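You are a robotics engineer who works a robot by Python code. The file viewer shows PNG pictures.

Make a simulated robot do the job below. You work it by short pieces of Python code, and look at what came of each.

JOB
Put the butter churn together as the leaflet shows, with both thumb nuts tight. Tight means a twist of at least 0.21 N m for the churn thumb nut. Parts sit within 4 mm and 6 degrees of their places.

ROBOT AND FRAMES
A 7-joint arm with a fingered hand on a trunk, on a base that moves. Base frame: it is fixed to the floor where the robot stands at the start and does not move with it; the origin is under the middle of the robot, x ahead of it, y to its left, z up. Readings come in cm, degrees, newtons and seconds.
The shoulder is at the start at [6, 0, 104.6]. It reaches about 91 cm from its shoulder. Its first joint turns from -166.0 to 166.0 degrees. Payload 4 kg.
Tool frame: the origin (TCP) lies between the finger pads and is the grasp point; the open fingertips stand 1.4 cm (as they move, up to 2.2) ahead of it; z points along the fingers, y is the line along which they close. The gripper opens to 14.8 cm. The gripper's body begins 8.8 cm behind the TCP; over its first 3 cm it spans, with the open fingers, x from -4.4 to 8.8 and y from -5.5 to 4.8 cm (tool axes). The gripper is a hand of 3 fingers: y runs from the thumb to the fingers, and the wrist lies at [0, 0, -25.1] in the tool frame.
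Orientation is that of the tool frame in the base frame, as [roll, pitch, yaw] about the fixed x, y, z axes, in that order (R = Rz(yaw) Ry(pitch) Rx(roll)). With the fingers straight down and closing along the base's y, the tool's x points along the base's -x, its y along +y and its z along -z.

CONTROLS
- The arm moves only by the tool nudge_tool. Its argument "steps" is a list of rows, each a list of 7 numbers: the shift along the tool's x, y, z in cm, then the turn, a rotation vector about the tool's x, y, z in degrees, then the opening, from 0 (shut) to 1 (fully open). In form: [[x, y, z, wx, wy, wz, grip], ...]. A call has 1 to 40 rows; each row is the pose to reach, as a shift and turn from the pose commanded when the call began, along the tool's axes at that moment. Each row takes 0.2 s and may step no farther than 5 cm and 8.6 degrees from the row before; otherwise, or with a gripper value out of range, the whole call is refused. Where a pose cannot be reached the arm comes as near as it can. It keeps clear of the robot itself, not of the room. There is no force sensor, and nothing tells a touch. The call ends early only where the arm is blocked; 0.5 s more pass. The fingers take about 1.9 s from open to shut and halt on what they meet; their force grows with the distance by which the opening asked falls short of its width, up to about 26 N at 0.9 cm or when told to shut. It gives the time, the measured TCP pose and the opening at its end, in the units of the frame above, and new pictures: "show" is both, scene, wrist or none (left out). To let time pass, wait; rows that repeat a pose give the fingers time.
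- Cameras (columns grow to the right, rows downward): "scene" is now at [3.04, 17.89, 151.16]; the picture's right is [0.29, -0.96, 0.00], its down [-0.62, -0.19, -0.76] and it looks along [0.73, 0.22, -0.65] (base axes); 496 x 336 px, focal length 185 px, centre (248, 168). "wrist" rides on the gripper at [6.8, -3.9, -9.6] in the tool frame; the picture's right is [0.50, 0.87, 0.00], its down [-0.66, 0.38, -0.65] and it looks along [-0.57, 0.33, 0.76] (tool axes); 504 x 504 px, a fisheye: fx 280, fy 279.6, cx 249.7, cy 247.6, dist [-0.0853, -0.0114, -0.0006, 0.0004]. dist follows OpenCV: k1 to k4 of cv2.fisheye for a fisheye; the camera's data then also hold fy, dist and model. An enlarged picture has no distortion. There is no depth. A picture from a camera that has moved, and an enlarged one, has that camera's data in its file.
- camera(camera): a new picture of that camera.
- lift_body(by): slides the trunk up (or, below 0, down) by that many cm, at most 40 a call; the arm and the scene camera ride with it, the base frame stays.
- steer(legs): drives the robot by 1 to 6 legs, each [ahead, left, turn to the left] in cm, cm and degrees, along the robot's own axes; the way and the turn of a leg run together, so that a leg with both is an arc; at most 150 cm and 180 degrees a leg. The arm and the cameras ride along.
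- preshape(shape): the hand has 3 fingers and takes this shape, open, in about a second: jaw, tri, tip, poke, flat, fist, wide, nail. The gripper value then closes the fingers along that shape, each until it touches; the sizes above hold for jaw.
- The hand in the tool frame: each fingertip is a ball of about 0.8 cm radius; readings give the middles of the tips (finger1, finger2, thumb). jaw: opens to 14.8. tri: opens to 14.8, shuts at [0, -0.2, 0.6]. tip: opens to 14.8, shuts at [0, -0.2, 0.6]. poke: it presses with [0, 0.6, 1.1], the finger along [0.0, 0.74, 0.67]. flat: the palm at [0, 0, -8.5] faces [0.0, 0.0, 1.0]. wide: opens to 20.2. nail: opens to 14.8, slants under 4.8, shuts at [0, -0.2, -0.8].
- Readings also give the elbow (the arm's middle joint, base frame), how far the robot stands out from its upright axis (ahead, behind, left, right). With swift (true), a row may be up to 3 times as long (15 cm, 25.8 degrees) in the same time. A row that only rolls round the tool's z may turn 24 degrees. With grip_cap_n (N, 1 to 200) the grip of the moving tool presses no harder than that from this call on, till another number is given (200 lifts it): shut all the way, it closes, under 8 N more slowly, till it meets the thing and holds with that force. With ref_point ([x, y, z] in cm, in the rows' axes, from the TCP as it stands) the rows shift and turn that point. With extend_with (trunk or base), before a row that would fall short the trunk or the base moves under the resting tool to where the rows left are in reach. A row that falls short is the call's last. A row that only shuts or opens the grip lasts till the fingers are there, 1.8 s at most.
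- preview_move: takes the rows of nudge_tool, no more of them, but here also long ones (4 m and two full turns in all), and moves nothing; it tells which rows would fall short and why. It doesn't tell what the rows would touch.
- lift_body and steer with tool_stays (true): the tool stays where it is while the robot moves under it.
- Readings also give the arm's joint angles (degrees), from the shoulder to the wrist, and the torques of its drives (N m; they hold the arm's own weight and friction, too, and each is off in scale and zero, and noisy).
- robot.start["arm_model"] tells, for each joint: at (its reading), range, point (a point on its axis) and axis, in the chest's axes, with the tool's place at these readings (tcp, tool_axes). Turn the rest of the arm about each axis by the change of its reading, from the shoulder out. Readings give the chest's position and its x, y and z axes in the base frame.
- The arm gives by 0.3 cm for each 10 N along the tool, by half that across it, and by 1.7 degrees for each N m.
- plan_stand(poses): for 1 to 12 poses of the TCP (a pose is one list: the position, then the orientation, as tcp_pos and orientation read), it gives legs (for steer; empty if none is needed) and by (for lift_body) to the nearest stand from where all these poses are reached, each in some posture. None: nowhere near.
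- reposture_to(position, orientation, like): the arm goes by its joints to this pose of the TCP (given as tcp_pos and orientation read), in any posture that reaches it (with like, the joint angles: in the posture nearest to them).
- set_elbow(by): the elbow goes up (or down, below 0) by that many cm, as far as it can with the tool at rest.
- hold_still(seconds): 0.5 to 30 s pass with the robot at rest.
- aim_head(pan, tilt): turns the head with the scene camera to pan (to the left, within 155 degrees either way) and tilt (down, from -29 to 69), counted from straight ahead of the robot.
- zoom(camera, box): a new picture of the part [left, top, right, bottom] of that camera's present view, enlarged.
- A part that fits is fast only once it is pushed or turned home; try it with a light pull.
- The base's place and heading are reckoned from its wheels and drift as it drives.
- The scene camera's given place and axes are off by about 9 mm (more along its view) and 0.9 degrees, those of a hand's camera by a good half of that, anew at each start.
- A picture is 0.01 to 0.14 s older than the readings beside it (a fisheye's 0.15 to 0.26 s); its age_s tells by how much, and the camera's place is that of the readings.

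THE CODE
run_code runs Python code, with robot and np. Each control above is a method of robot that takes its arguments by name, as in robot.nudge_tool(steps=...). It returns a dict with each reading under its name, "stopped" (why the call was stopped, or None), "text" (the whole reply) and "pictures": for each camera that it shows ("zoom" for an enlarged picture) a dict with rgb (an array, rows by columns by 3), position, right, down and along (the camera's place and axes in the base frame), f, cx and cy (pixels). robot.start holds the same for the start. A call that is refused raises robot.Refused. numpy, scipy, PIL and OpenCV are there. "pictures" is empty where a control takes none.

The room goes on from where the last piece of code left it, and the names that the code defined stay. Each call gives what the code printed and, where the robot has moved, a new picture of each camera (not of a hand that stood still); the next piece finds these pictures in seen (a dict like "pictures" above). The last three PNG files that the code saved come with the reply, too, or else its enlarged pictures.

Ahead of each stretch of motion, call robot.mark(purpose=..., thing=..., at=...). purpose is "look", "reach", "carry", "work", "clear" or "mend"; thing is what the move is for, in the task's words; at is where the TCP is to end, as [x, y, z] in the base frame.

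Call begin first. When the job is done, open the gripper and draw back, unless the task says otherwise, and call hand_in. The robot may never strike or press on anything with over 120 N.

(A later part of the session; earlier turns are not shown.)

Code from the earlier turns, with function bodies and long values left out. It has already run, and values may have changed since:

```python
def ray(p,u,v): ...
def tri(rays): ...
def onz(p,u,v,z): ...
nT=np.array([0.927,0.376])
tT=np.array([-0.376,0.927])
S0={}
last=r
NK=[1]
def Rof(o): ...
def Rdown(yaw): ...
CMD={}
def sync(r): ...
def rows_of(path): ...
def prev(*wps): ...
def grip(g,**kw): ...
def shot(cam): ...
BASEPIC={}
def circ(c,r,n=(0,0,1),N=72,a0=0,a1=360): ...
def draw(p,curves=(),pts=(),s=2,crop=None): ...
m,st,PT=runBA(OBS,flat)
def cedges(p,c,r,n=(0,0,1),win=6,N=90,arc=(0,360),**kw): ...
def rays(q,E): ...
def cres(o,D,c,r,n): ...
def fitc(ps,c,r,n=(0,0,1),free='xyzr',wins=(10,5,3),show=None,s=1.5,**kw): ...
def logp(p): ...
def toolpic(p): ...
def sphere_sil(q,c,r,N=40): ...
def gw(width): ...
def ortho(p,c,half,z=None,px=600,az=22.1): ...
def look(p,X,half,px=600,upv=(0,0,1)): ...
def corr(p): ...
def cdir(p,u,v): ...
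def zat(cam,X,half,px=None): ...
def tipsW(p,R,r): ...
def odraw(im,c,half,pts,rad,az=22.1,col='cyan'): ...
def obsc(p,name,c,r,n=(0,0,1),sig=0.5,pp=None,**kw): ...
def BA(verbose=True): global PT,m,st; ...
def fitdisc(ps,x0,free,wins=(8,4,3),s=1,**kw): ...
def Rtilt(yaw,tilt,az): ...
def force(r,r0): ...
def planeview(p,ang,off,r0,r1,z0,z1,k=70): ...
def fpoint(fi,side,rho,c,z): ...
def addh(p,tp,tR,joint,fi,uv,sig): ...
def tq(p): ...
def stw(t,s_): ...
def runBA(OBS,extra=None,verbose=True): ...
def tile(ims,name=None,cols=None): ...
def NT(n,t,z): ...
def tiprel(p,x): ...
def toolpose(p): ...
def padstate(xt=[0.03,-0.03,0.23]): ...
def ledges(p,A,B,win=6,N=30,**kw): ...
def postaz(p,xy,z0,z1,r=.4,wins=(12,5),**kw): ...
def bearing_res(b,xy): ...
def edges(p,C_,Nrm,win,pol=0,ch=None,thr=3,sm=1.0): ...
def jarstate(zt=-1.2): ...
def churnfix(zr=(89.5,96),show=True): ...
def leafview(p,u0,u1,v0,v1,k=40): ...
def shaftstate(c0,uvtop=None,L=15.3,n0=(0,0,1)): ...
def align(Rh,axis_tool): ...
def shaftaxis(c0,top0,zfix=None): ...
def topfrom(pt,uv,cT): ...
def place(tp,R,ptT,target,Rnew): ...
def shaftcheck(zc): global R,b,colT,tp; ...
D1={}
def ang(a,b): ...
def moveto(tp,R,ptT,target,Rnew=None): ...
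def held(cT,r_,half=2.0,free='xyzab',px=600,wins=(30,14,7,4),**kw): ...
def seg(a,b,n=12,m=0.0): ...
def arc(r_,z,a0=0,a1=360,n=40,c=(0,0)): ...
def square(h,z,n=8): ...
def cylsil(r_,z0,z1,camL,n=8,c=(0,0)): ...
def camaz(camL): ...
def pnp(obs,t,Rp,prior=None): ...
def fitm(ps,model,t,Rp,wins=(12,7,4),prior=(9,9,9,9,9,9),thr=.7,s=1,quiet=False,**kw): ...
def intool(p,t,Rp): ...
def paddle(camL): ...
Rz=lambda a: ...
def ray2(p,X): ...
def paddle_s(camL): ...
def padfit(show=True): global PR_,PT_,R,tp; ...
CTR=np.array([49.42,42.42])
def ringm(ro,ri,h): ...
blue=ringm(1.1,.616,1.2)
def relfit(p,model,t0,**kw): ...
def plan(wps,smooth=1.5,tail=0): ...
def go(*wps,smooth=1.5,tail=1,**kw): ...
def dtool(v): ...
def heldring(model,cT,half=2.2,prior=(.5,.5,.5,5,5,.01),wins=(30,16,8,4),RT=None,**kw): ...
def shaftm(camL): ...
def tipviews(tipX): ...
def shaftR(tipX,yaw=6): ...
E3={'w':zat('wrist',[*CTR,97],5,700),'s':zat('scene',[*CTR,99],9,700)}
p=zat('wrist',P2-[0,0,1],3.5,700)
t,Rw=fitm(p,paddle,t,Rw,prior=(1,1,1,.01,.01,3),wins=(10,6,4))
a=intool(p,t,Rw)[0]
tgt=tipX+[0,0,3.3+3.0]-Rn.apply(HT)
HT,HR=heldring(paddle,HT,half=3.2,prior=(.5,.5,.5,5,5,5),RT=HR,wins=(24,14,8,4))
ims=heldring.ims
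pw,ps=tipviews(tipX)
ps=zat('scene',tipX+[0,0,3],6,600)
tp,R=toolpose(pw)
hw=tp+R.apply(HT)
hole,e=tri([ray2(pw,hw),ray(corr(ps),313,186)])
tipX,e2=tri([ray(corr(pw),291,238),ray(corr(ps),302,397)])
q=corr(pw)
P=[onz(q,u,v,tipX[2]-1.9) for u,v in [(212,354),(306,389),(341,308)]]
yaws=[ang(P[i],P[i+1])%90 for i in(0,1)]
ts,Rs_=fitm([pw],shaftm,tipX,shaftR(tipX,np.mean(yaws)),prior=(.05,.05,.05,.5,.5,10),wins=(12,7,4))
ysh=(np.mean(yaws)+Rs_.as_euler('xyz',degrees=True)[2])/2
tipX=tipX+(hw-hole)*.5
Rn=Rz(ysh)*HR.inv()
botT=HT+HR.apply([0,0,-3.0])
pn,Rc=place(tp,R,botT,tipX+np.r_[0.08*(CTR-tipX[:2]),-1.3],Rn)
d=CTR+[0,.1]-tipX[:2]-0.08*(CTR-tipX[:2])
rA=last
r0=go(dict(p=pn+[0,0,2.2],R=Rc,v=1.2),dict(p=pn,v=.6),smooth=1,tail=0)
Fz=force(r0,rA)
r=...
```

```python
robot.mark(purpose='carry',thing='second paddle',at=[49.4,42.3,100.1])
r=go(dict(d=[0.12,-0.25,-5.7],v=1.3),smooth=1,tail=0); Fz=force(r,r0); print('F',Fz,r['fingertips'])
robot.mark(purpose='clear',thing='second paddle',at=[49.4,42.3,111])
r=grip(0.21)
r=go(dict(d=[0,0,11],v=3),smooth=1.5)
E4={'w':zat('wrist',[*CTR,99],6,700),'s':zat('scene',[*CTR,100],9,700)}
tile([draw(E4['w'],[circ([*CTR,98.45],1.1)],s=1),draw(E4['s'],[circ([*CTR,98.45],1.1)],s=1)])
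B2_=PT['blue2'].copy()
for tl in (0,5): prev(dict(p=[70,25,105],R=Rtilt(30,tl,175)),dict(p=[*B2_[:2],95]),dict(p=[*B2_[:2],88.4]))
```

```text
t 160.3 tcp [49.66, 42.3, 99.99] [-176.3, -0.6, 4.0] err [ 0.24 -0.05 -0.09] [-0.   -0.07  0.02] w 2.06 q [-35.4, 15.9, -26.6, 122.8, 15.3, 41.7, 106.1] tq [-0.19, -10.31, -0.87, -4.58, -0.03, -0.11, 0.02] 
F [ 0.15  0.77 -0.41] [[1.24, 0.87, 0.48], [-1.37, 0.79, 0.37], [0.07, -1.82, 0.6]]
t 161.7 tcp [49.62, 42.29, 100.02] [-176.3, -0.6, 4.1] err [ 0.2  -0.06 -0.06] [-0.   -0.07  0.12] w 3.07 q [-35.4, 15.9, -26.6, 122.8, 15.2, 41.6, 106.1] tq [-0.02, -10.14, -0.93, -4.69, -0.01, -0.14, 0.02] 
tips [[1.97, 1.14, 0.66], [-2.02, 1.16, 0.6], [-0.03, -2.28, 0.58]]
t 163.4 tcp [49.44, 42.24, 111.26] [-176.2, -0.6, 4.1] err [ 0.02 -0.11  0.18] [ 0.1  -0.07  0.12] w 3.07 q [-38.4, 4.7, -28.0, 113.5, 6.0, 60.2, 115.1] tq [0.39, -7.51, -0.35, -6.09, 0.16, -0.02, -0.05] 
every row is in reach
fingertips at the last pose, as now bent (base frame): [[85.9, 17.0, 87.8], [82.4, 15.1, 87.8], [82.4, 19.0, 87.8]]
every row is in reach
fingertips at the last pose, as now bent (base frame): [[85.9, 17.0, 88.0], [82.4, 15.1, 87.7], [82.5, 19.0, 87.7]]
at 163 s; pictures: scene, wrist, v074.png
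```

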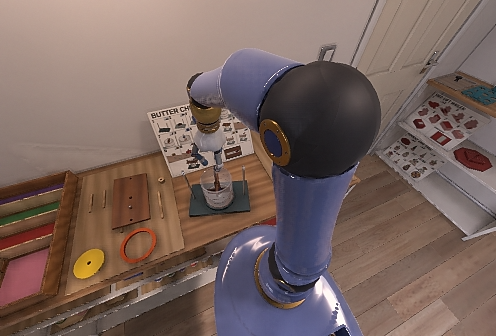

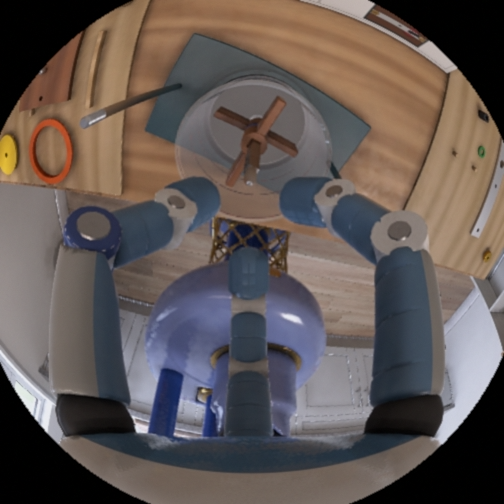

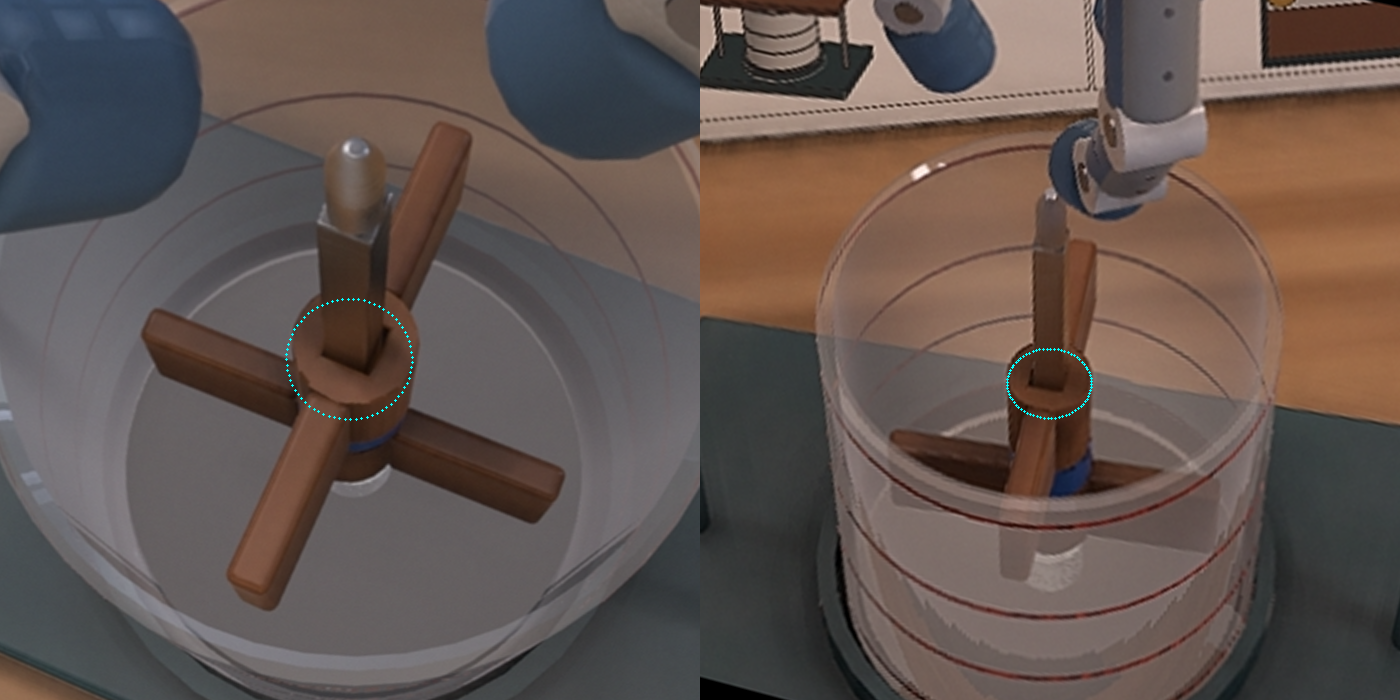

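```python
tipX,e=tri([ray(corr(E4['w']),355,149),ray(corr(E4['s']),350,196)]); print('tip',tipX,e)
X,e=tri([ray(corr(E4['w']),356,345),ray(corr(E4['s']),350,377)]); print('paddle top',X,e)
t,Rw=fitm([E4['w']],paddle,X,Rz(5),prior=(.3,.3,.3,3,3,5),wins=(10,6,4)); ims=fitm.ims
def paddle_low(camL): return paddle(camL)[-4:]+[seg((s*4.55,-.25,-.25),(s*4.55,.25,-.25),6) for s in(1,-1)]
t,Rw=fitm([E4['w']],paddle_low,X-[0,0,4.2],Rz(95),prior=(.1,.1,.3,1,1,5),wins=(10,6,4)); ims+=fitm.ims
X,e=tri([ray(corr(E3['w']),358,397),ray(corr(E3['s']),336,412)]); print('spacer top',X,e)
tile(ims)
tile([ortho(D1['sr'],B2_,9,87.5,600),zat('scene',B2_,8,600)])
```

```text
tip [ 49.26  42.38 106.59] [0.02117551375434136, 0.02117551375433391]
paddle top [49.29 42.42 98.92] [0.05042643479226183, 0.05042643479226085]
pos [49.286, 42.449, 99.118] rpy [ 0.48 -2.67  5.2 ] n 117 med 0.53 sd [0.04 0.03 0.16 0.37 0.73 0.21]
pos [49.253, 42.331, 94.925] rpy [-0.6   0.13 96.45] n 60 med 0.21 sd [0.03 0.02 0.11 0.96 0.45 0.29]
spacer top [49.45 42.81 95.85] [0.004135947365827322, 0.004135947365829924]
at 163 s; pictures: v075.png, v076.png
```

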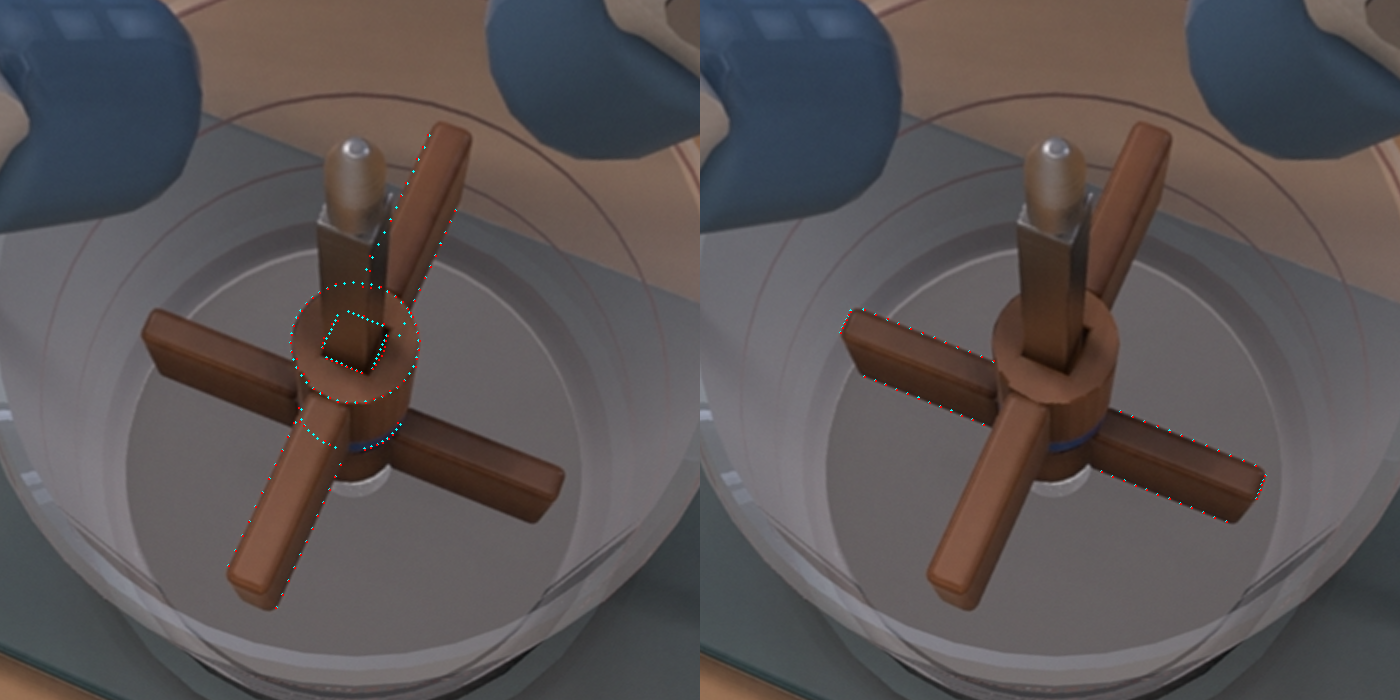

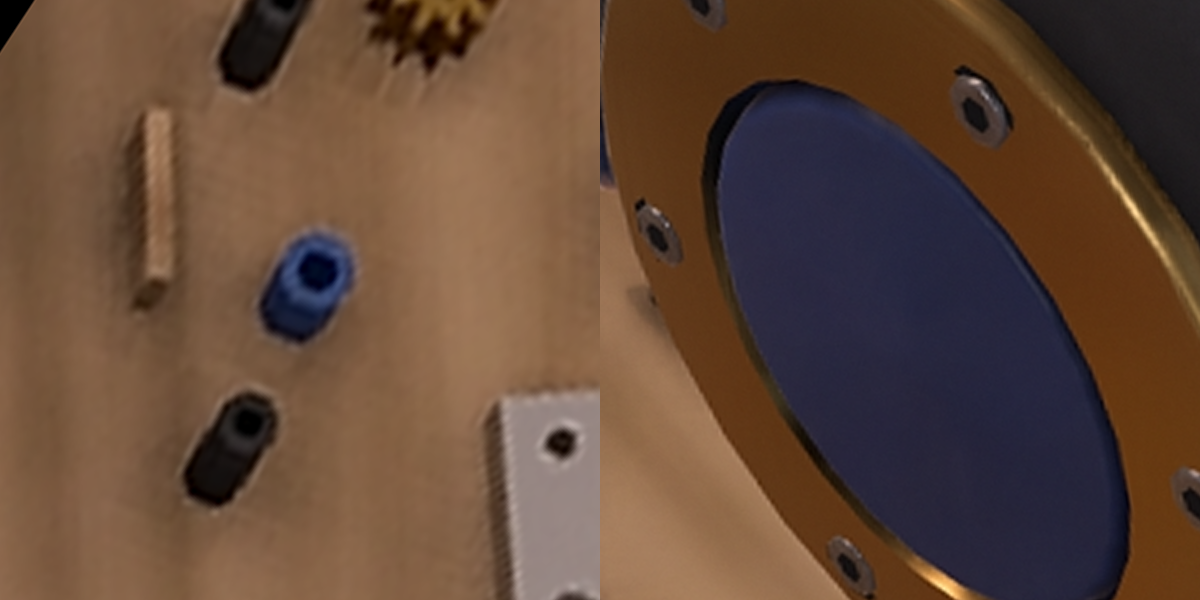

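```python
def hoverfit(model,X,half=2.2,yaw=0,wins=(40,20,10,5),free_yaw=False,**kw):
    p=zat('wrist',X,half,600); ys=5 if free_yaw else .01
    t,Rw=fitm(p,model,X,Rz(yaw),prior=(1,1,.05,.01,.01,ys),wins=wins[:2],quiet=True,**kw)
    t,Rw=fitm(p,model,t,Rw,prior=(1,1,1,.01,.01,ys),wins=wins[2:],**kw); a,b_=intool(p,t,Rw); print('in tool',a.round(3).tolist()); hoverfit.p=p; return a,t,Rw
B2_[2]=88.15
robot.mark(purpose='reach',thing='blue spacer',at=[B2_[0],B2_[1],91.5])
r=go(dict(p=[56,35,112.5],R=Rdown(12)),dict(p=[78,20,103],R=Rdown(28),g=0.23),dict(p=[*B2_[:2],96],R=Rdown(30)),dict(p=[*B2_[:2],91.5],v=2),smooth=2.5,tail=1)
a,t,Rw=hoverfit(blue,B2_); tile(fitm.ims)
```

```text
t 167.4 tcp [83.71, 17.08, 91.26] [-180.0, 0.2, 29.7] err [ 0.14 -0.11 -0.24] [-0.1   0.17 -0.3 ] w 3.33 q [17.7, 72.0, -23.3, 36.1, 22.8, 74.7, 50.1] tq [-0.08, -21.32, -1.59, -5.29, 0.08, -0.07, -0.03] 
pos [83.605, 16.976, 88.183] rpy [-0.  0. -0.] n 103 med 0.2 sd [0.01 0.02 0.03 0.01 0.01 0.01]
in tool [-0.073, -0.056, 3.055]
at 167 s; pictures: scene, wrist, v077.png
```

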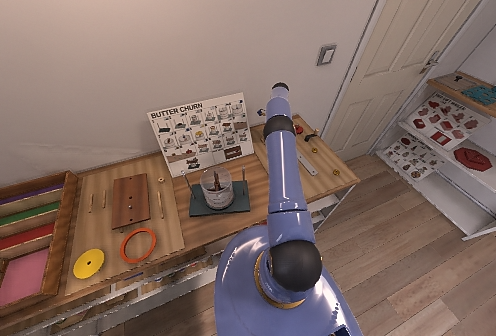

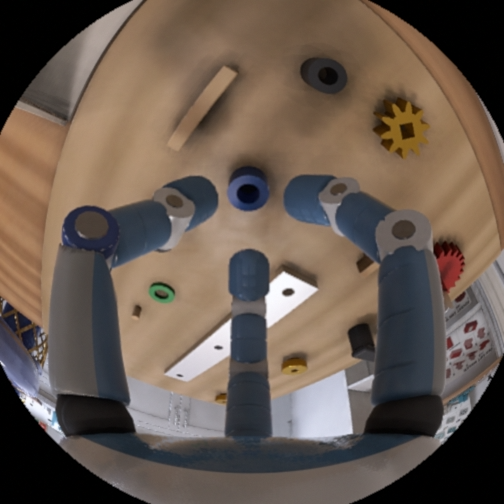

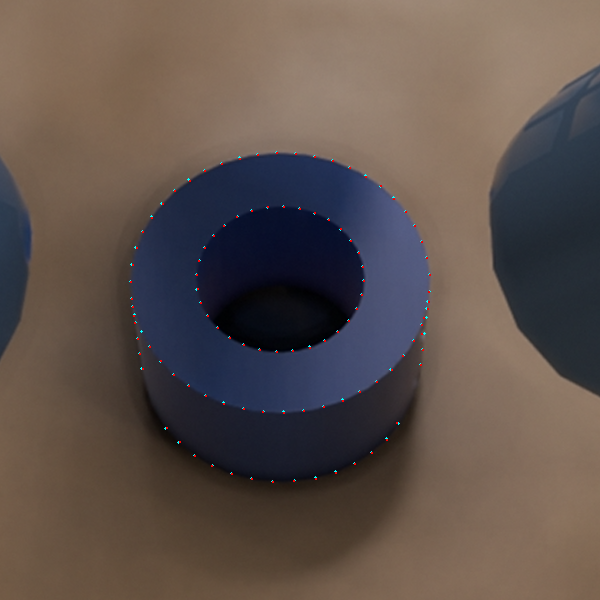

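```python
G1={'pin':zat('wrist',PT['pin'],2.4,600),'blk2':zat('wrist',PT['blk2'],2,500),'br4':zat('wrist',PT['br4'],2.6,500),'green2':zat('wrist',PT['green2'],2.2,400)}
def pick(a,ztop,cap,thing,g=0.21,lift=3,v=.7,off=(0,0)):
    d=dtool(a-[off[0],off[1],ztop]); rA=last
    robot.mark(purpose='reach',thing=thing,at=(CMD['p']+d).round(1).tolist())
    r0=go(dict(d=d-[0,0,-1.0],g=g,v=1.2),dict(d=[0,0,-1.0],v=v),smooth=1,tail=0); print('F',force(r0,rA),r0['fingertips'])
    r=grip(0.0,grip_cap_n=cap); print('F',force(r,r0))
    robot.mark(purpose='carry',thing=thing,at=(CMD['p']+[0,0,lift]).round(1).tolist())
    r=go(dict(d=[0,0,1],v=.8),dict(d=[0,0,lift-1],v=1.5),smooth=1,tail=0); print(r['fingertips']); return r
r=pick(a,0.3,5,'blue spacer')
HT,HR=heldring(blue,[0,0,.25])
if abs(HT[2]-.25)<.3:
    Rn=align(Rdown(35),HR.apply([0,0,1.])); tgt=tipX+[0,0,2.6+1.2]-Rn.apply(HT)
    robot.mark(purpose='carry',thing='blue spacer',at=tgt.round(1).tolist())
    r=go(dict(p=[79,19,103],v=4),dict(p=[60,33,113],R=Rn),dict(p=[tgt[0],tgt[1],112.5]),dict(p=tgt,v=1.2),smooth=2.5,tail=1)
    HT,HR=heldring(blue,HT,RT=HR,wins=(16,10,6,4)); pw,ps=tipviews(tipX)
    tile(heldring.ims+[draw(pw,[[tipX]],s=1),draw(ps,[[tipX]],s=1)])
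tile(list(G1.values()))
```

```text
t 168.6 tcp [83.43, 17.09, 88.87] [-180.0, 0.1, 29.7] err [-0.05 -0.12  0.12] [-0.05  0.09 -0.3 ] w 3.21 q [17.4, 73.0, -22.9, 38.7, 23.0, 71.2, 49.6] tq [0.58, -21.05, -1.74, -5.62, 0.01, 0.06, 0.03] 
F [ 0.45  0.31 -0.48] [[2.13, 1.23, 0.63], [-2.04, 1.12, 0.59], [0.04, -2.48, 0.57]]
t 169.8 tcp [83.44, 17.07, 88.9] [-180.0, 0.1, 29.7] err [-0.04 -0.14  0.15] [-0.05  0.09 -0.3 ] w 1.62 q [17.4, 73.0, -22.9, 38.7, 23.0, 71.3, 49.6] tq [0.08, -20.23, -1.63, -5.57, 0.02, 0.02, -0.01] 
tips [[1.28, 0.71, 0.58], [-1.36, 0.84, 0.7], [0.06, -1.74, 0.6]]
F [-0.23 -0.18  1.03]
t 171.1 tcp [83.47, 17.08, 91.78] [179.9, 0.1, 29.7] err [-0.01 -0.13  0.03] [-0.14  0.04 -0.3 ] w 1.62 q [17.4, 70.8, -23.1, 38.0, 22.5, 74.1, 49.9] tq [0.06, -20.35, -1.74, -5.84, 0.04, 0.09, 0.01] 
[[0.95, 0.44, 0.38], [-0.91, 0.58, 0.43], [0.01, -1.45, 0.41]]
pos [83.336, 17.142, 91.246] rpy [ 1.84 -0.51 29.89] n 33 med 0.86 sd [0.03 0.06 0.1  1.24 1.06 0.01]
in tool [-0.046, -0.091, 0.37] axis [-0.65  1.97]
t 174.7 tcp [49.45, 42.16, 110.74] [177.9, 0.6, 35.0] err [ 0.11 -0.19 -0.03] [-0.07 -0.11  0.01] w 0.0 q [-36.4, 7.0, -22.9, 111.2, 0.9, 62.9, 89.8] tq [0.53, -8.71, -0.55, -5.8, 0.05, 0.0, -0.04] 
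pos [49.334, 42.262, 110.317] rpy [-1.45  0.64 35.01] n 39 med 1.47 sd [0.02 0.04 0.06 0.98 1.04 0.01]
in tool [-0.003, -0.051, 0.486] axis [0.08 0.49]
at 175 s; pictures: scene, wrist, v078.png, v079.png
```

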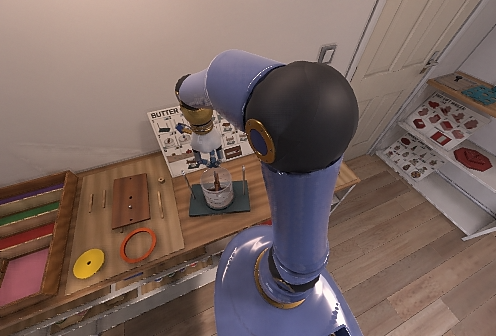

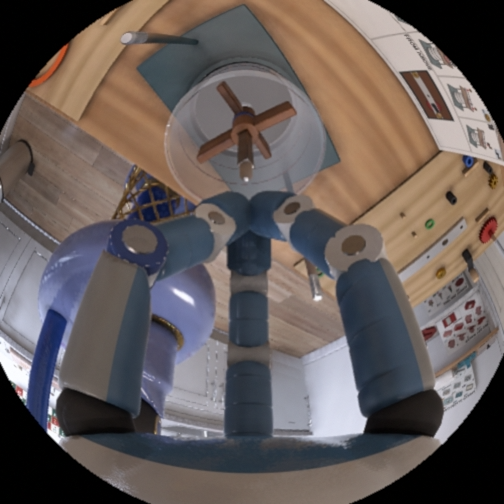

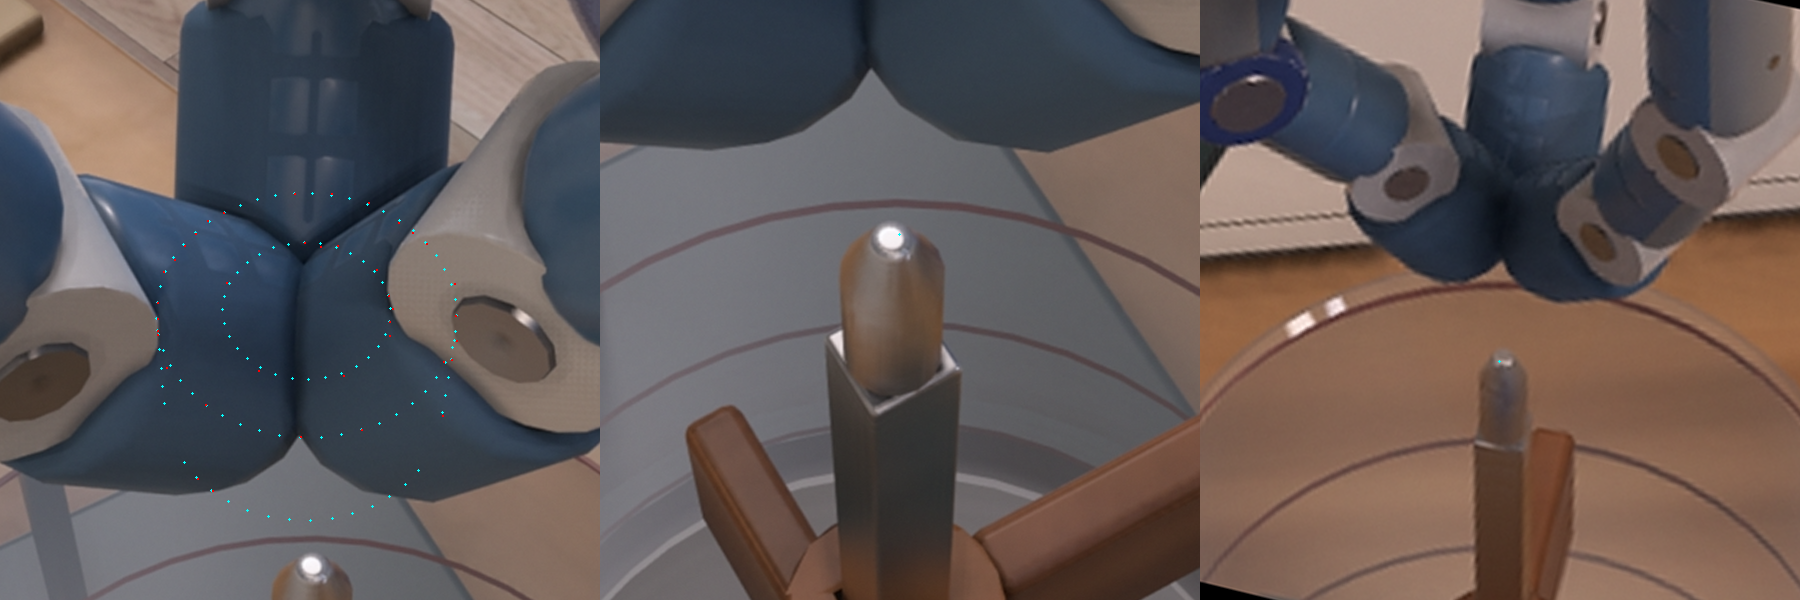

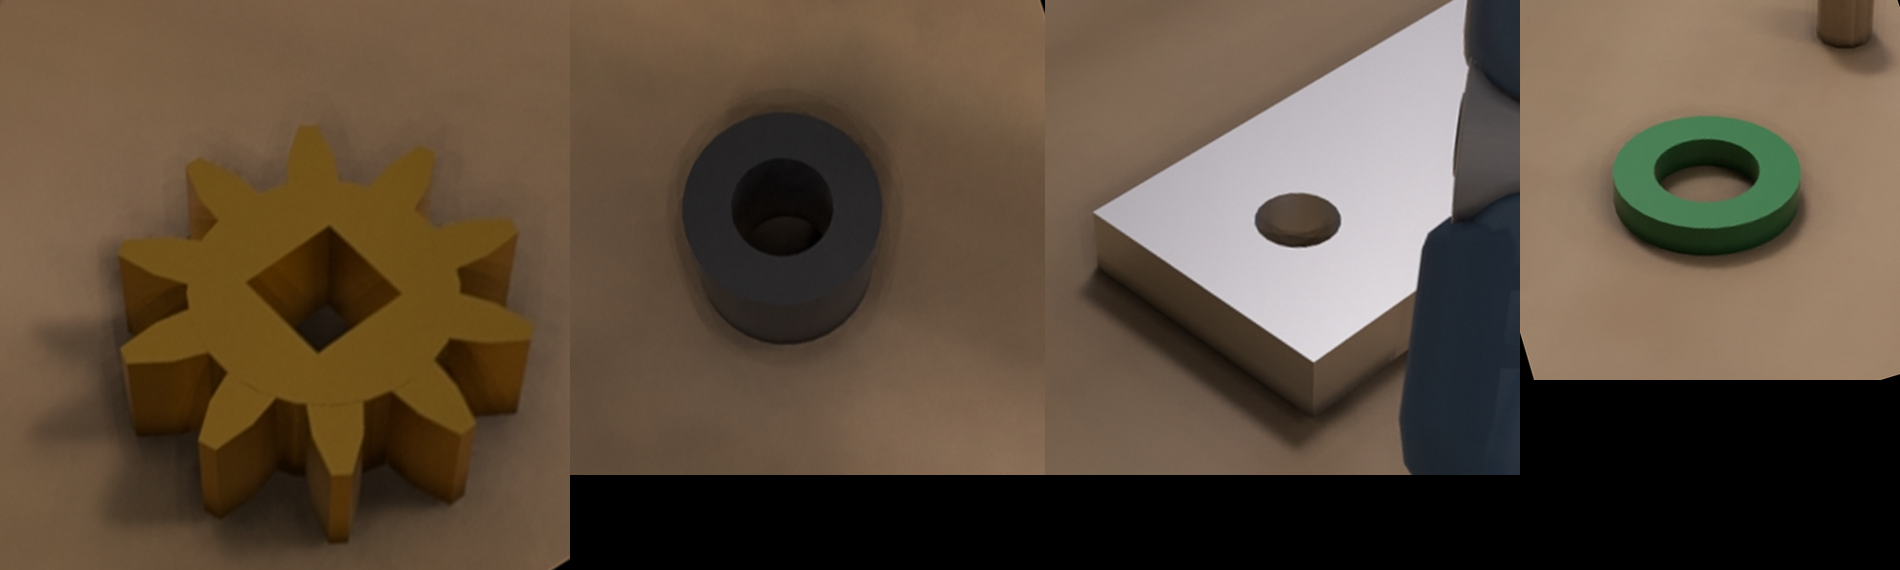

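```python
p=zat('wrist',B2_,4,500); tile([draw(p,[circ([83.6,17.05,88.15],1.1)],s=1)])
robot.mark(purpose='mend',thing='blue spacer',at=[83.6,17.1,91])
r=go(dict(p=[56,35,112.5],R=Rdown(33),g=0.1),dict(p=[78,20,103],R=Rdown(30),g=0.25),dict(p=[83.55,17.15,96]),dict(p=[83.55,17.15,91.5],v=2),smooth=2.5,tail=1)
p=zat('wrist',B2_,3.5,600); tile([draw(p,[circ([83.6,17.05,88.15],1.1)],s=1)])
```

```text
t 178.4 tcp [83.48, 17.15, 91.43] [-179.8, 0.1, 29.8] err [-0.07  0.   -0.07] [ 0.12  0.19 -0.2 ] w 3.66 q [17.3, 71.4, -23.9, 37.2, 23.6, 74.5, 49.8] tq [-0.34, -21.47, -1.81, -5.4, 0.04, -0.06, 0.0]
at 178 s; pictures: scene, wrist, v080.png, v081.png
```

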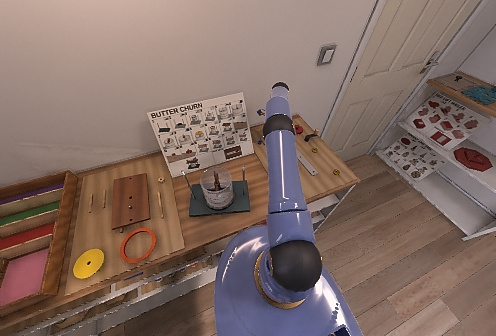

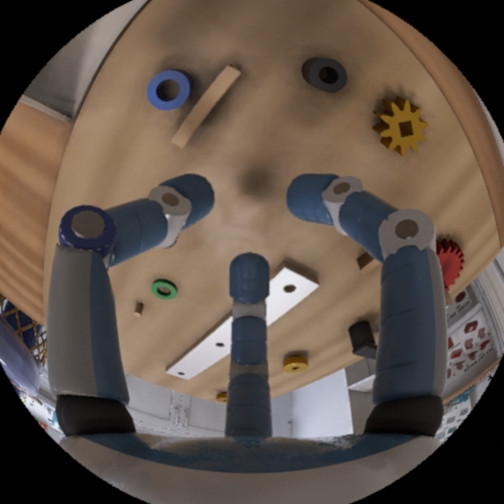

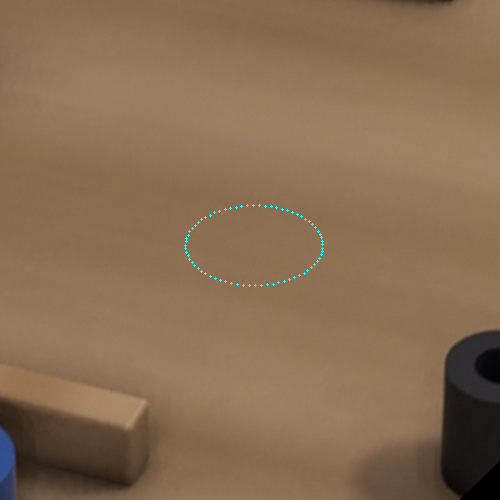

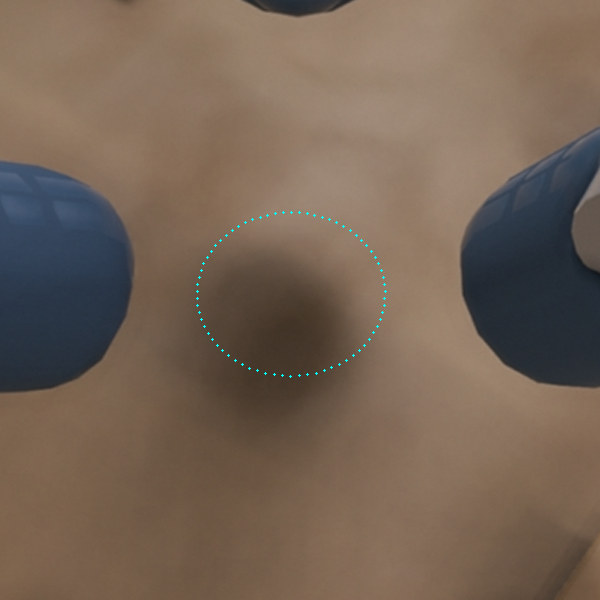

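```python
wv=BASEPIC['w'+str(NK[0])]; q=corr(wv); X=onz(q,169,90,88.15)
a,t,Rw=hoverfit(blue,X); B2_=t.copy(); print(B2_[:2]@nT,B2_[:2]@tT)
for uv in [(233,67),(178,141),(241,72),(172,137)]: S_=onz(q,*uv,87.8); print('stick',S_[:2]@nT,S_[:2]@tT)
for uv in [(110,30),(75,100),(25,93),(70,120)]: S_=onz(q,*uv,86.6); print('edge',S_[:2]@nT,S_[:2]@tT)
o=ortho(wv,B2_,9,87.6,700); tile(fitm.ims+[odraw(o,B2_,9,tipsW(B2_,Rdown(22),2.3),.95)])
```

```text
pos [83.07, 24.22, 88.055] rpy [0. 0. 0.] n 102 med 0.19 sd [0.01 0.   0.03 0.01 0.01 0.01]
in tool [3.024, -6.339, 3.458]
86.11219677785623 -8.782743441110906
stick 88.78218417717363 -10.670008635323125
stick 83.9644520756099 -10.785318606649623
stick 88.78716554938256 -11.13610658377271
stick 83.98103285956272 -10.389929236653526
edge 87.60618820031222 -2.5627410403093616
edge 82.50456757995208 -2.9944835718031904
edge 81.27710730153228 3.0387460627661764
edge 81.08398151271433 -3.2881956805845896
at 178 s; pictures: v082.png
```

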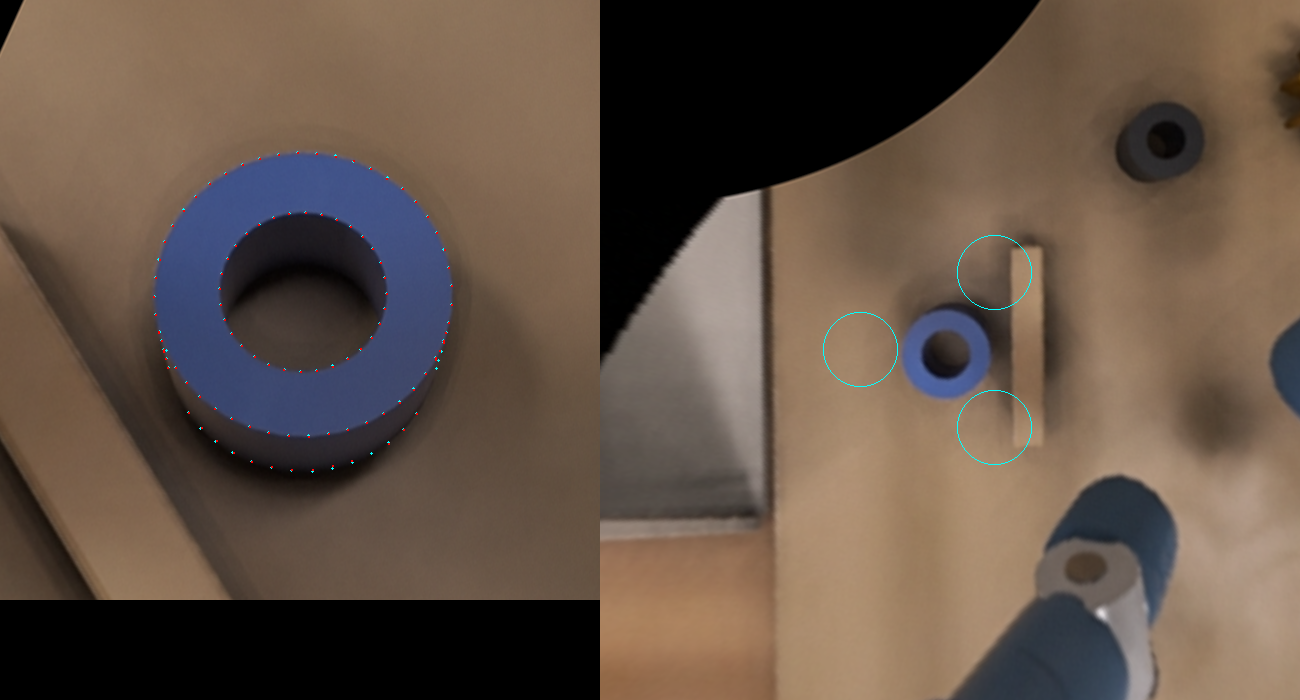

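```python
TRt,e=tri([ray(corr(S0['leaf']),447.5,18),ray(corr(shot('scene')),242.5,92.5)]); print('leaflet top right',TRt[:2]@nT,TRt[:2]@tT,TRt[2],e)
Rd=Rtilt(172,8,270); pB=NT(89.3,-8.4,91.0)
wps=[dict(p=NT(82,-16.5,96),R=Rdown(100),g=0.12,w=15),dict(p=NT(84,-14,96),R=Rtilt(170,8,270),g=0.03,w=15),dict(p=pB+[0,-.3,2],R=Rd,v=2),dict(p=pB,v=1.2)]
for w_ in wps: w_.pop('w',None)
prev(*wps,dict(p=pB-[0,0,2.6]))
robot.mark(purpose='mend',thing='blue spacer',at=pB.round(1).tolist())
r=go(*wps,smooth=2,tail=1); print(r['fingertips'])
a,t,Rw=hoverfit(blue,B2_); wv=BASEPIC['w'+str(NK[0])]; tp,R=toolpose(wv); print(tp[:2]@nT,tp[:2]@tT,tp[2],t[:2]@nT,t[:2]@tT,t[2])
tile(fitm.ims+[odraw(ortho(wv,B2_,7,87.7,600),B2_,7,tp+R.apply(r['fingertips']),.9)])
```

```text
leaflet top right 96.40985139710429 -3.417772268008057 112.43619374010066 [0.13920909771368328, 0.13920909771368625]
would fall short: row 24, 25, 26, 27 (row 24: the arm is stretched; short by 1.6 cm and 0.0 degrees; no clear posture reaches the last pose from here; it does with the base 10.0 cm ahead and 0.0 to the left; it does with the tool turned by [-2.0, -15.0, -2.0] degrees about the base axes; with extend_with the robot looks for a place from which the rows are in reach)
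fingertips at the last pose, as now bent (base frame): [[83.8, 27.3, 88.0], [88.3, 26.7, 87.9], [85.5, 23.2, 87.4]]
t 183.8 tcp [85.13, 23.9, 93.31] [172.3, -1.5, 171.6] err [-0.75 -1.87  2.31] [-0.17  0.42 -0.47] w 0.5 q [21.7, 83.1, 0.0, 9.8, 7.8, 87.3, -82.0] tq [0.21, -20.95, 0.28, -6.26, 0.2, 0.01, -0.05] 
clock: 183.8
tcp_pos: [85.13, 23.9, 93.31]
orientation: [172.3, -1.5, 171.6]
width: 0.5
shape: tri
fingertips: [[0.84, 0.52, 0.54], [-0.91, 0.46, 0.64], [0.0, -1.05, 0.61]]
joint angles: [21.7, 83.1, 0.0, 9.8, 7.8, 87.3, -82.0]
joint torques: [0.21, -20.95, 0.28, -6.26, 0.2, 0.01, -0.05]
elbow: [52.78, 20.35, 116.4]
out of reach, approached as far as the arm can: row 24 (row 24: the arm is stretched; short by 0.9 cm and 0.0 degrees)
joints allow a turn about the tool's z of: [260.0, -90.0]
trunk travel left (down, up): [-58.1, 0.9]
robot x, y, heading: [13.24, 18.23, 21.4]
stands out: [74.1, 35.0, 31.7, 31.8]
chest position: [13.11, 18.35, 115.77]
chest axes: [[0.9296, 0.3686, -0.0002], [-0.3686, 0.9296, 0.0], [0.0002, 0.0001, 1.0]]
head pan, tilt: [-22.0, 52.1]
[[0.84, 0.52, 0.54], [-0.91, 0.46, 0.64], [0.0, -1.05, 0.61]]
pos [83.046, 24.131, 88.206] rpy [ 0. -0. -0.] n 103 med 0.21 sd [0.01 0.01 0.03 0.01 0.01 0.01]
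in tool [1.991, -0.64, 5.093]
87.84978749399352 -9.969367905328335 93.29079299051924 86.05706728787018 -8.855722103048905 88.2055653005517
at 184 s; pictures: scene, wrist, v083.png
```

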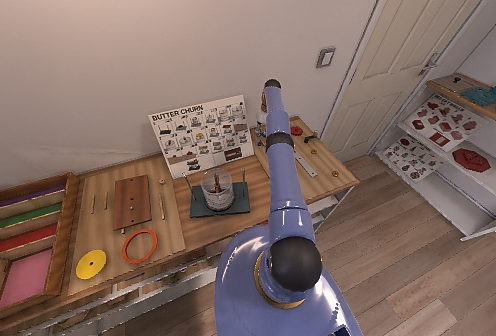

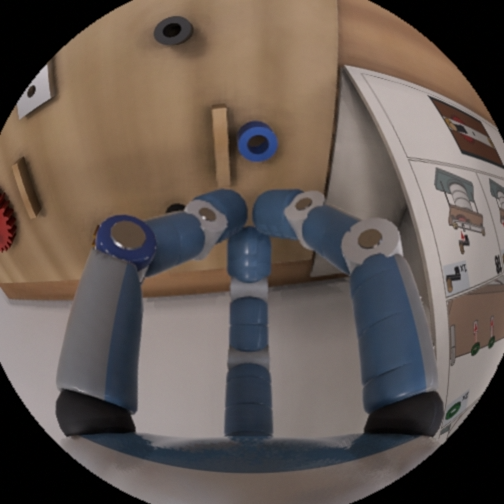

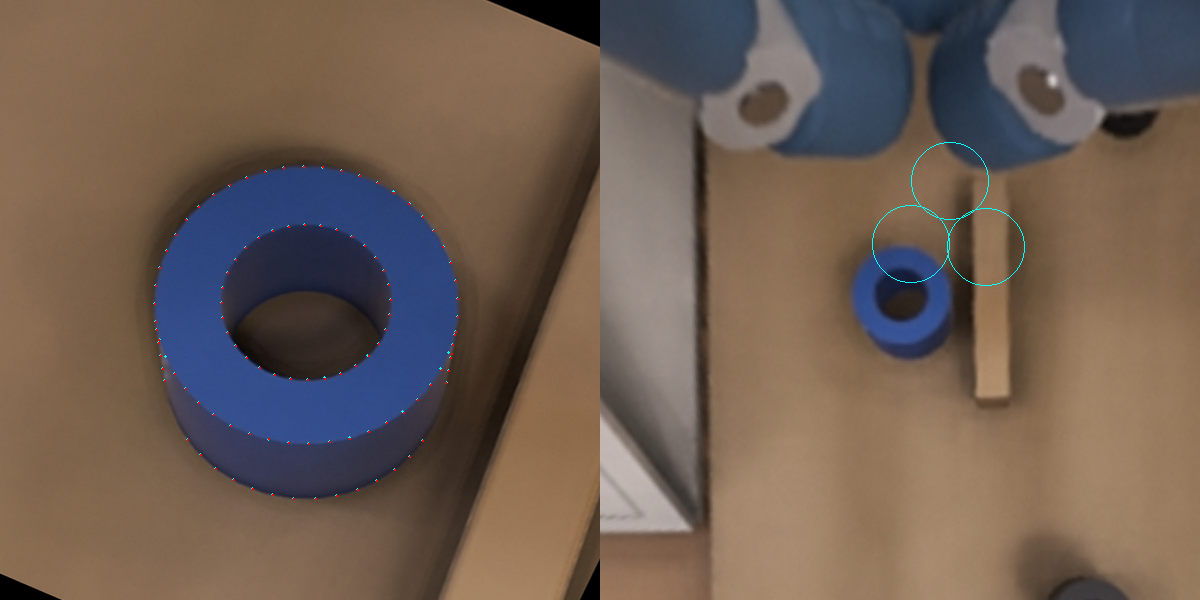

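```python
import inspect
sync(last)
s=shot('scene'); w=shot('wrist')
print(B2_)
tile([s,w,zat('wrist',B2_,6,500),zat('scene',B2_,14,500)],cols=2)
```

```text
[83.07 24.22 88.05]
at 184 s; pictures: v084.png
```

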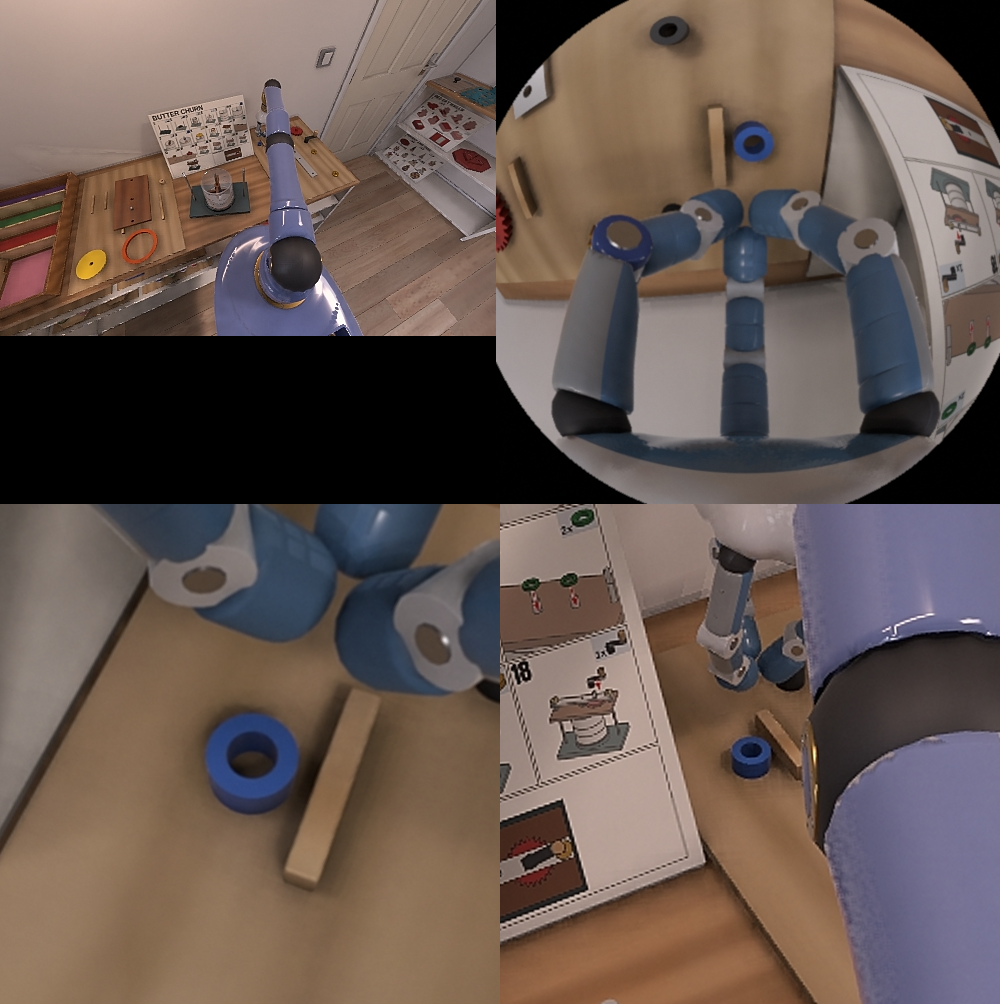

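```python
tp,Rt=toolpose(w); q=corr(w)
def finger_pt(u,v,az,off):
    o,d=ray(q,u,v) if isinstance(ray(q,u,v),tuple) else (q['position'],ray(q,u,v))
    oT=Rt.inv().apply(o-tp); dT=Rt.inv().apply(d); a=np.radians(az); e=np.array([np.cos(a),np.sin(a),0]); nrm=np.array([-np.sin(a),np.cos(a),0])
    sg=np.sign(oT@nrm); k=(sg*off-oT@nrm)/(dT@nrm); X=oT+k*dT; return round(X@e,2),round(X[2],2)
for uv in [(301,207),(372,241),(399,408),(275,210)]: print(uv,finger_pt(*uv,30,1.0))
for uv in [(211,214),(125,238),(100,410)]: print(uv,finger_pt(*uv,270,1.0))
nt=lambda X:(round(float(X[:2]@nT),2),round(float(X[:2]@tT),2),round(float(X[2]),2))
print(nt(tp))
```

```text
(301, 207) (np.float64(2.59), np.float64(-1.6))
(372, 241) (np.float64(4.26), np.float64(-4.43))
(399, 408) (np.float64(3.69), np.float64(-8.86))
(275, 210) (np.float64(1.62), np.float64(-1.08))
(211, 214) (np.float64(2.14), np.float64(-1.76))
(125, 238) (np.float64(4.38), np.float64(-4.46))
(100, 410) (np.float64(3.72), np.float64(-8.93))
(87.85, -9.97, 93.29)
at 184 s; pictures: none, as the robot has not moved
```

```python
Rs=Rtilt(172,15,230)
ballT=np.array([0,0,.6]); thumbT=np.array([0,-1.05,.6])
zt=86.95
def tcp_for(n,t,R,hthumb):
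    c=NT(n,t,0); p=c-R.apply(ballT); p[2]=zt+hthumb-R.apply(thumbT)[2]; return p
P1=tcp_for(89.3,-8.45,Rs,1.45); print(P1,nt(P1))
wps=[dict(p=P1+[0,0,1.8],R=Rs,v=1.5),dict(p=P1,v=.6)]
r=robot.preview_move(steps=rows_of(plan(wps))); print(r['text'])
if 'short' not in r['text'] or 'none' in r['text'].lower():
    print('ok?')
print({k:v for k,v in r.items() if k!='text'})
```

```text
[85.8  25.61 89.21] (89.16, -8.52, 89.21)
every row is in reach
fingertips at the last pose, as now bent (base frame): [[85.1, 26.4, 88.9], [86.9, 26.2, 89.1], [85.8, 24.9, 88.6]]
ok?
{'stopped': None, 'every row is in reach': '', 'fingertips at the last pose, as now bent (base frame)': [[85.1, 26.4, 88.9], [86.9, 26.2, 89.1], [85.8, 24.9, 88.6]], 'pictures': {}}
at 184 s; pictures: scene, wrist
```

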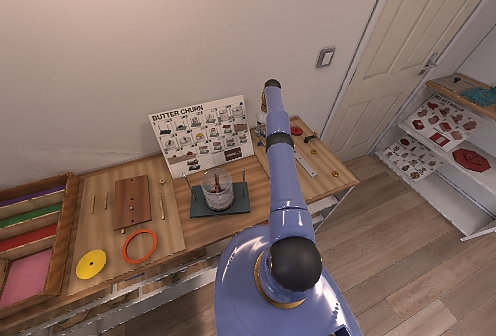

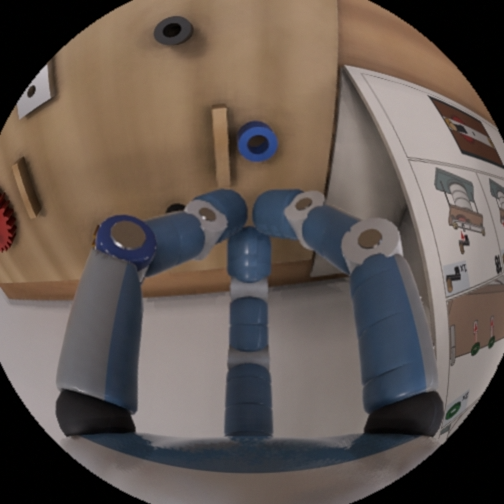

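```python
robot.mark(purpose='mend',thing='second blue spacer',at=P1.round(1).tolist())
r=go(*wps)
B3_=np.array([83.05,24.15,88.15])
a,t,Rw=hoverfit(blue,B3_,half=2.2)
tp,Rt=toolpose(hoverfit.p)
tips=np.array([tp+Rt.apply(x) for x in r['fingertips']])
print('spacer',nt(t)); print([nt(x) for x in tips])
tile([fitm.ims[0],zat('wrist',B3_+[1.5,.5,0],4.5,600),zat('scene',B3_+[1.5,.5,2],8,600)])
```

```text
t 186.2 tcp [85.79, 25.63, 89.42] [167.3, 8.3, 171.2] err [-0.01  0.02  0.21] [-0.16 -0.4   0.07] w 0.5 q [22.7, 66.9, 3.2, 51.2, 10.7, 52.4, -88.0] tq [0.14, -20.55, 0.59, -5.76, 0.19, -0.21, -0.03] 
pos [83.081, 24.127, 88.248] rpy [ 0. -0. -0.] n 103 med 0.23 sd [0.01 0.01 0.02 0.01 0.01 0.01]
in tool [2.637, -2.103, 0.336]
spacer (86.09, -8.87, 88.25)
[(88.91, -7.53, 88.88), (90.39, -8.46, 89.03), (88.89, -9.29, 88.59)]
at 186 s; pictures: scene, wrist, v085.png
```

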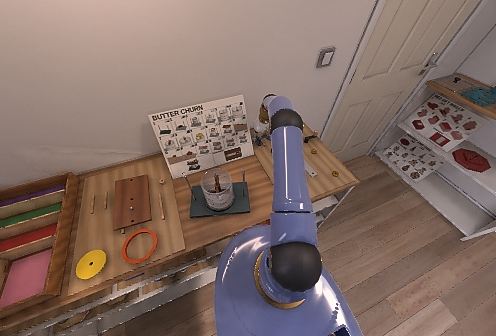

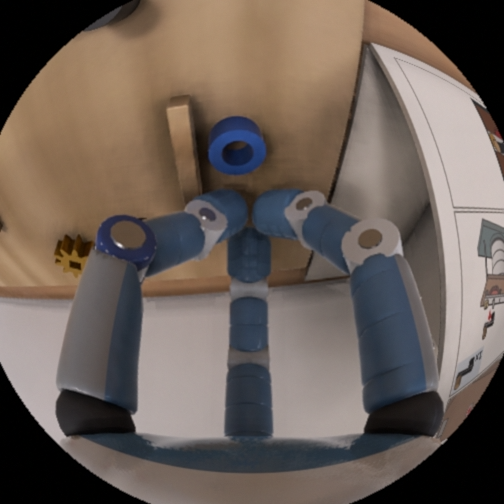

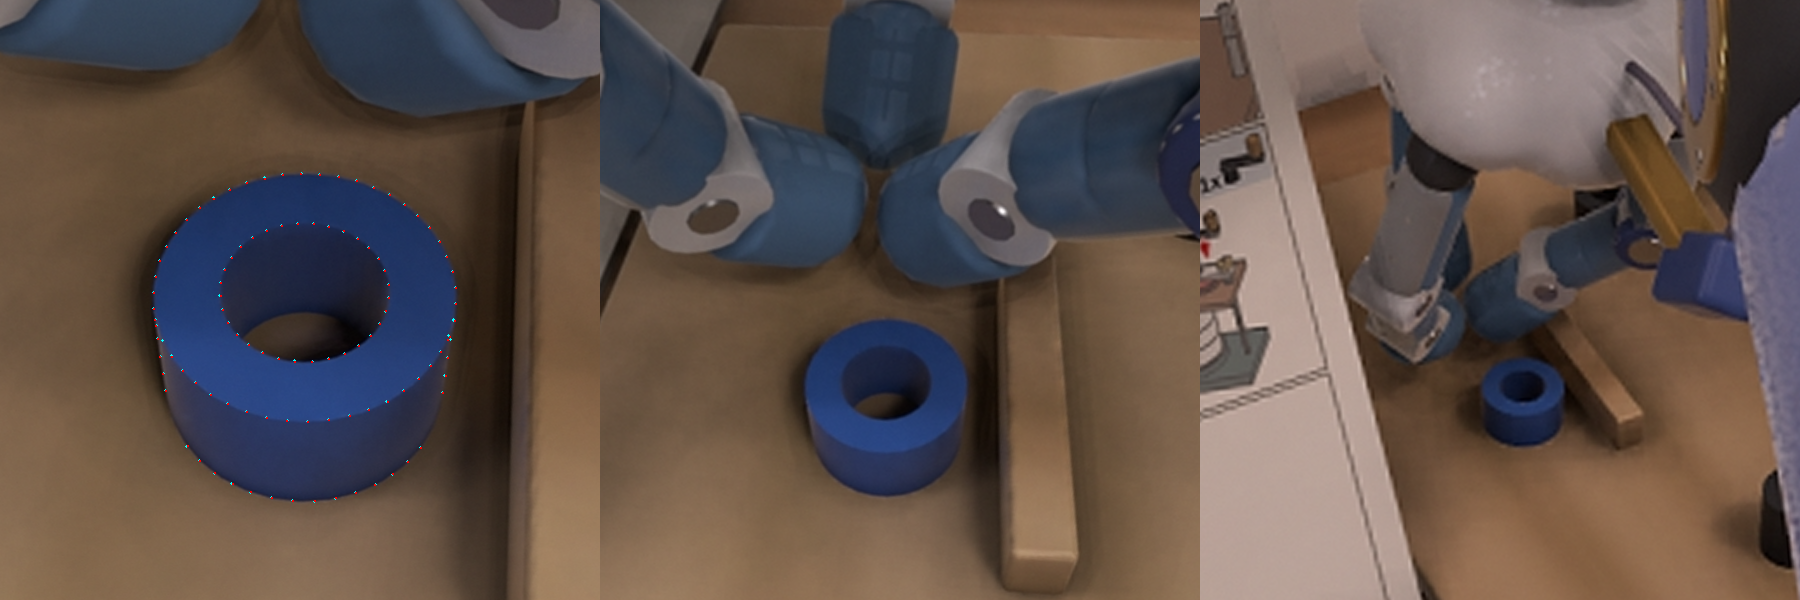

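```python
p0=CMD['p'].copy()
pa=p0+NT(-0.25,-0.1,-0.45); pb=pa+NT(-5.1,0.25,0)
robot.mark(purpose='mend',thing='second blue spacer',at=pb.round(1).tolist())
r0=last
r=go(dict(p=pa,v=.35),dict(p=pb,v=.6),smooth=.8)
print(force(r,r0))
Bs=NT(82.0,-8.35,88.2)
tile([zat('wrist',Bs,3,600),zat('scene',Bs+[0,0,1],7,600)])
```

```text
t 188.7 tcp [80.6, 23.82, 88.96] [167.3, 8.3, 171.3] err [-0.19  0.08  0.2 ] [-0.16 -0.4   0.17] w 0.5 q [26.1, 57.3, 5.0, 72.2, 11.4, 41.5, -92.1] tq [0.21, -18.96, 0.75, -5.48, 0.12, -0.02, 0.01] 
[ 0.29 -0.22  1.69]
at 189 s; pictures: scene, wrist, v086.png
```

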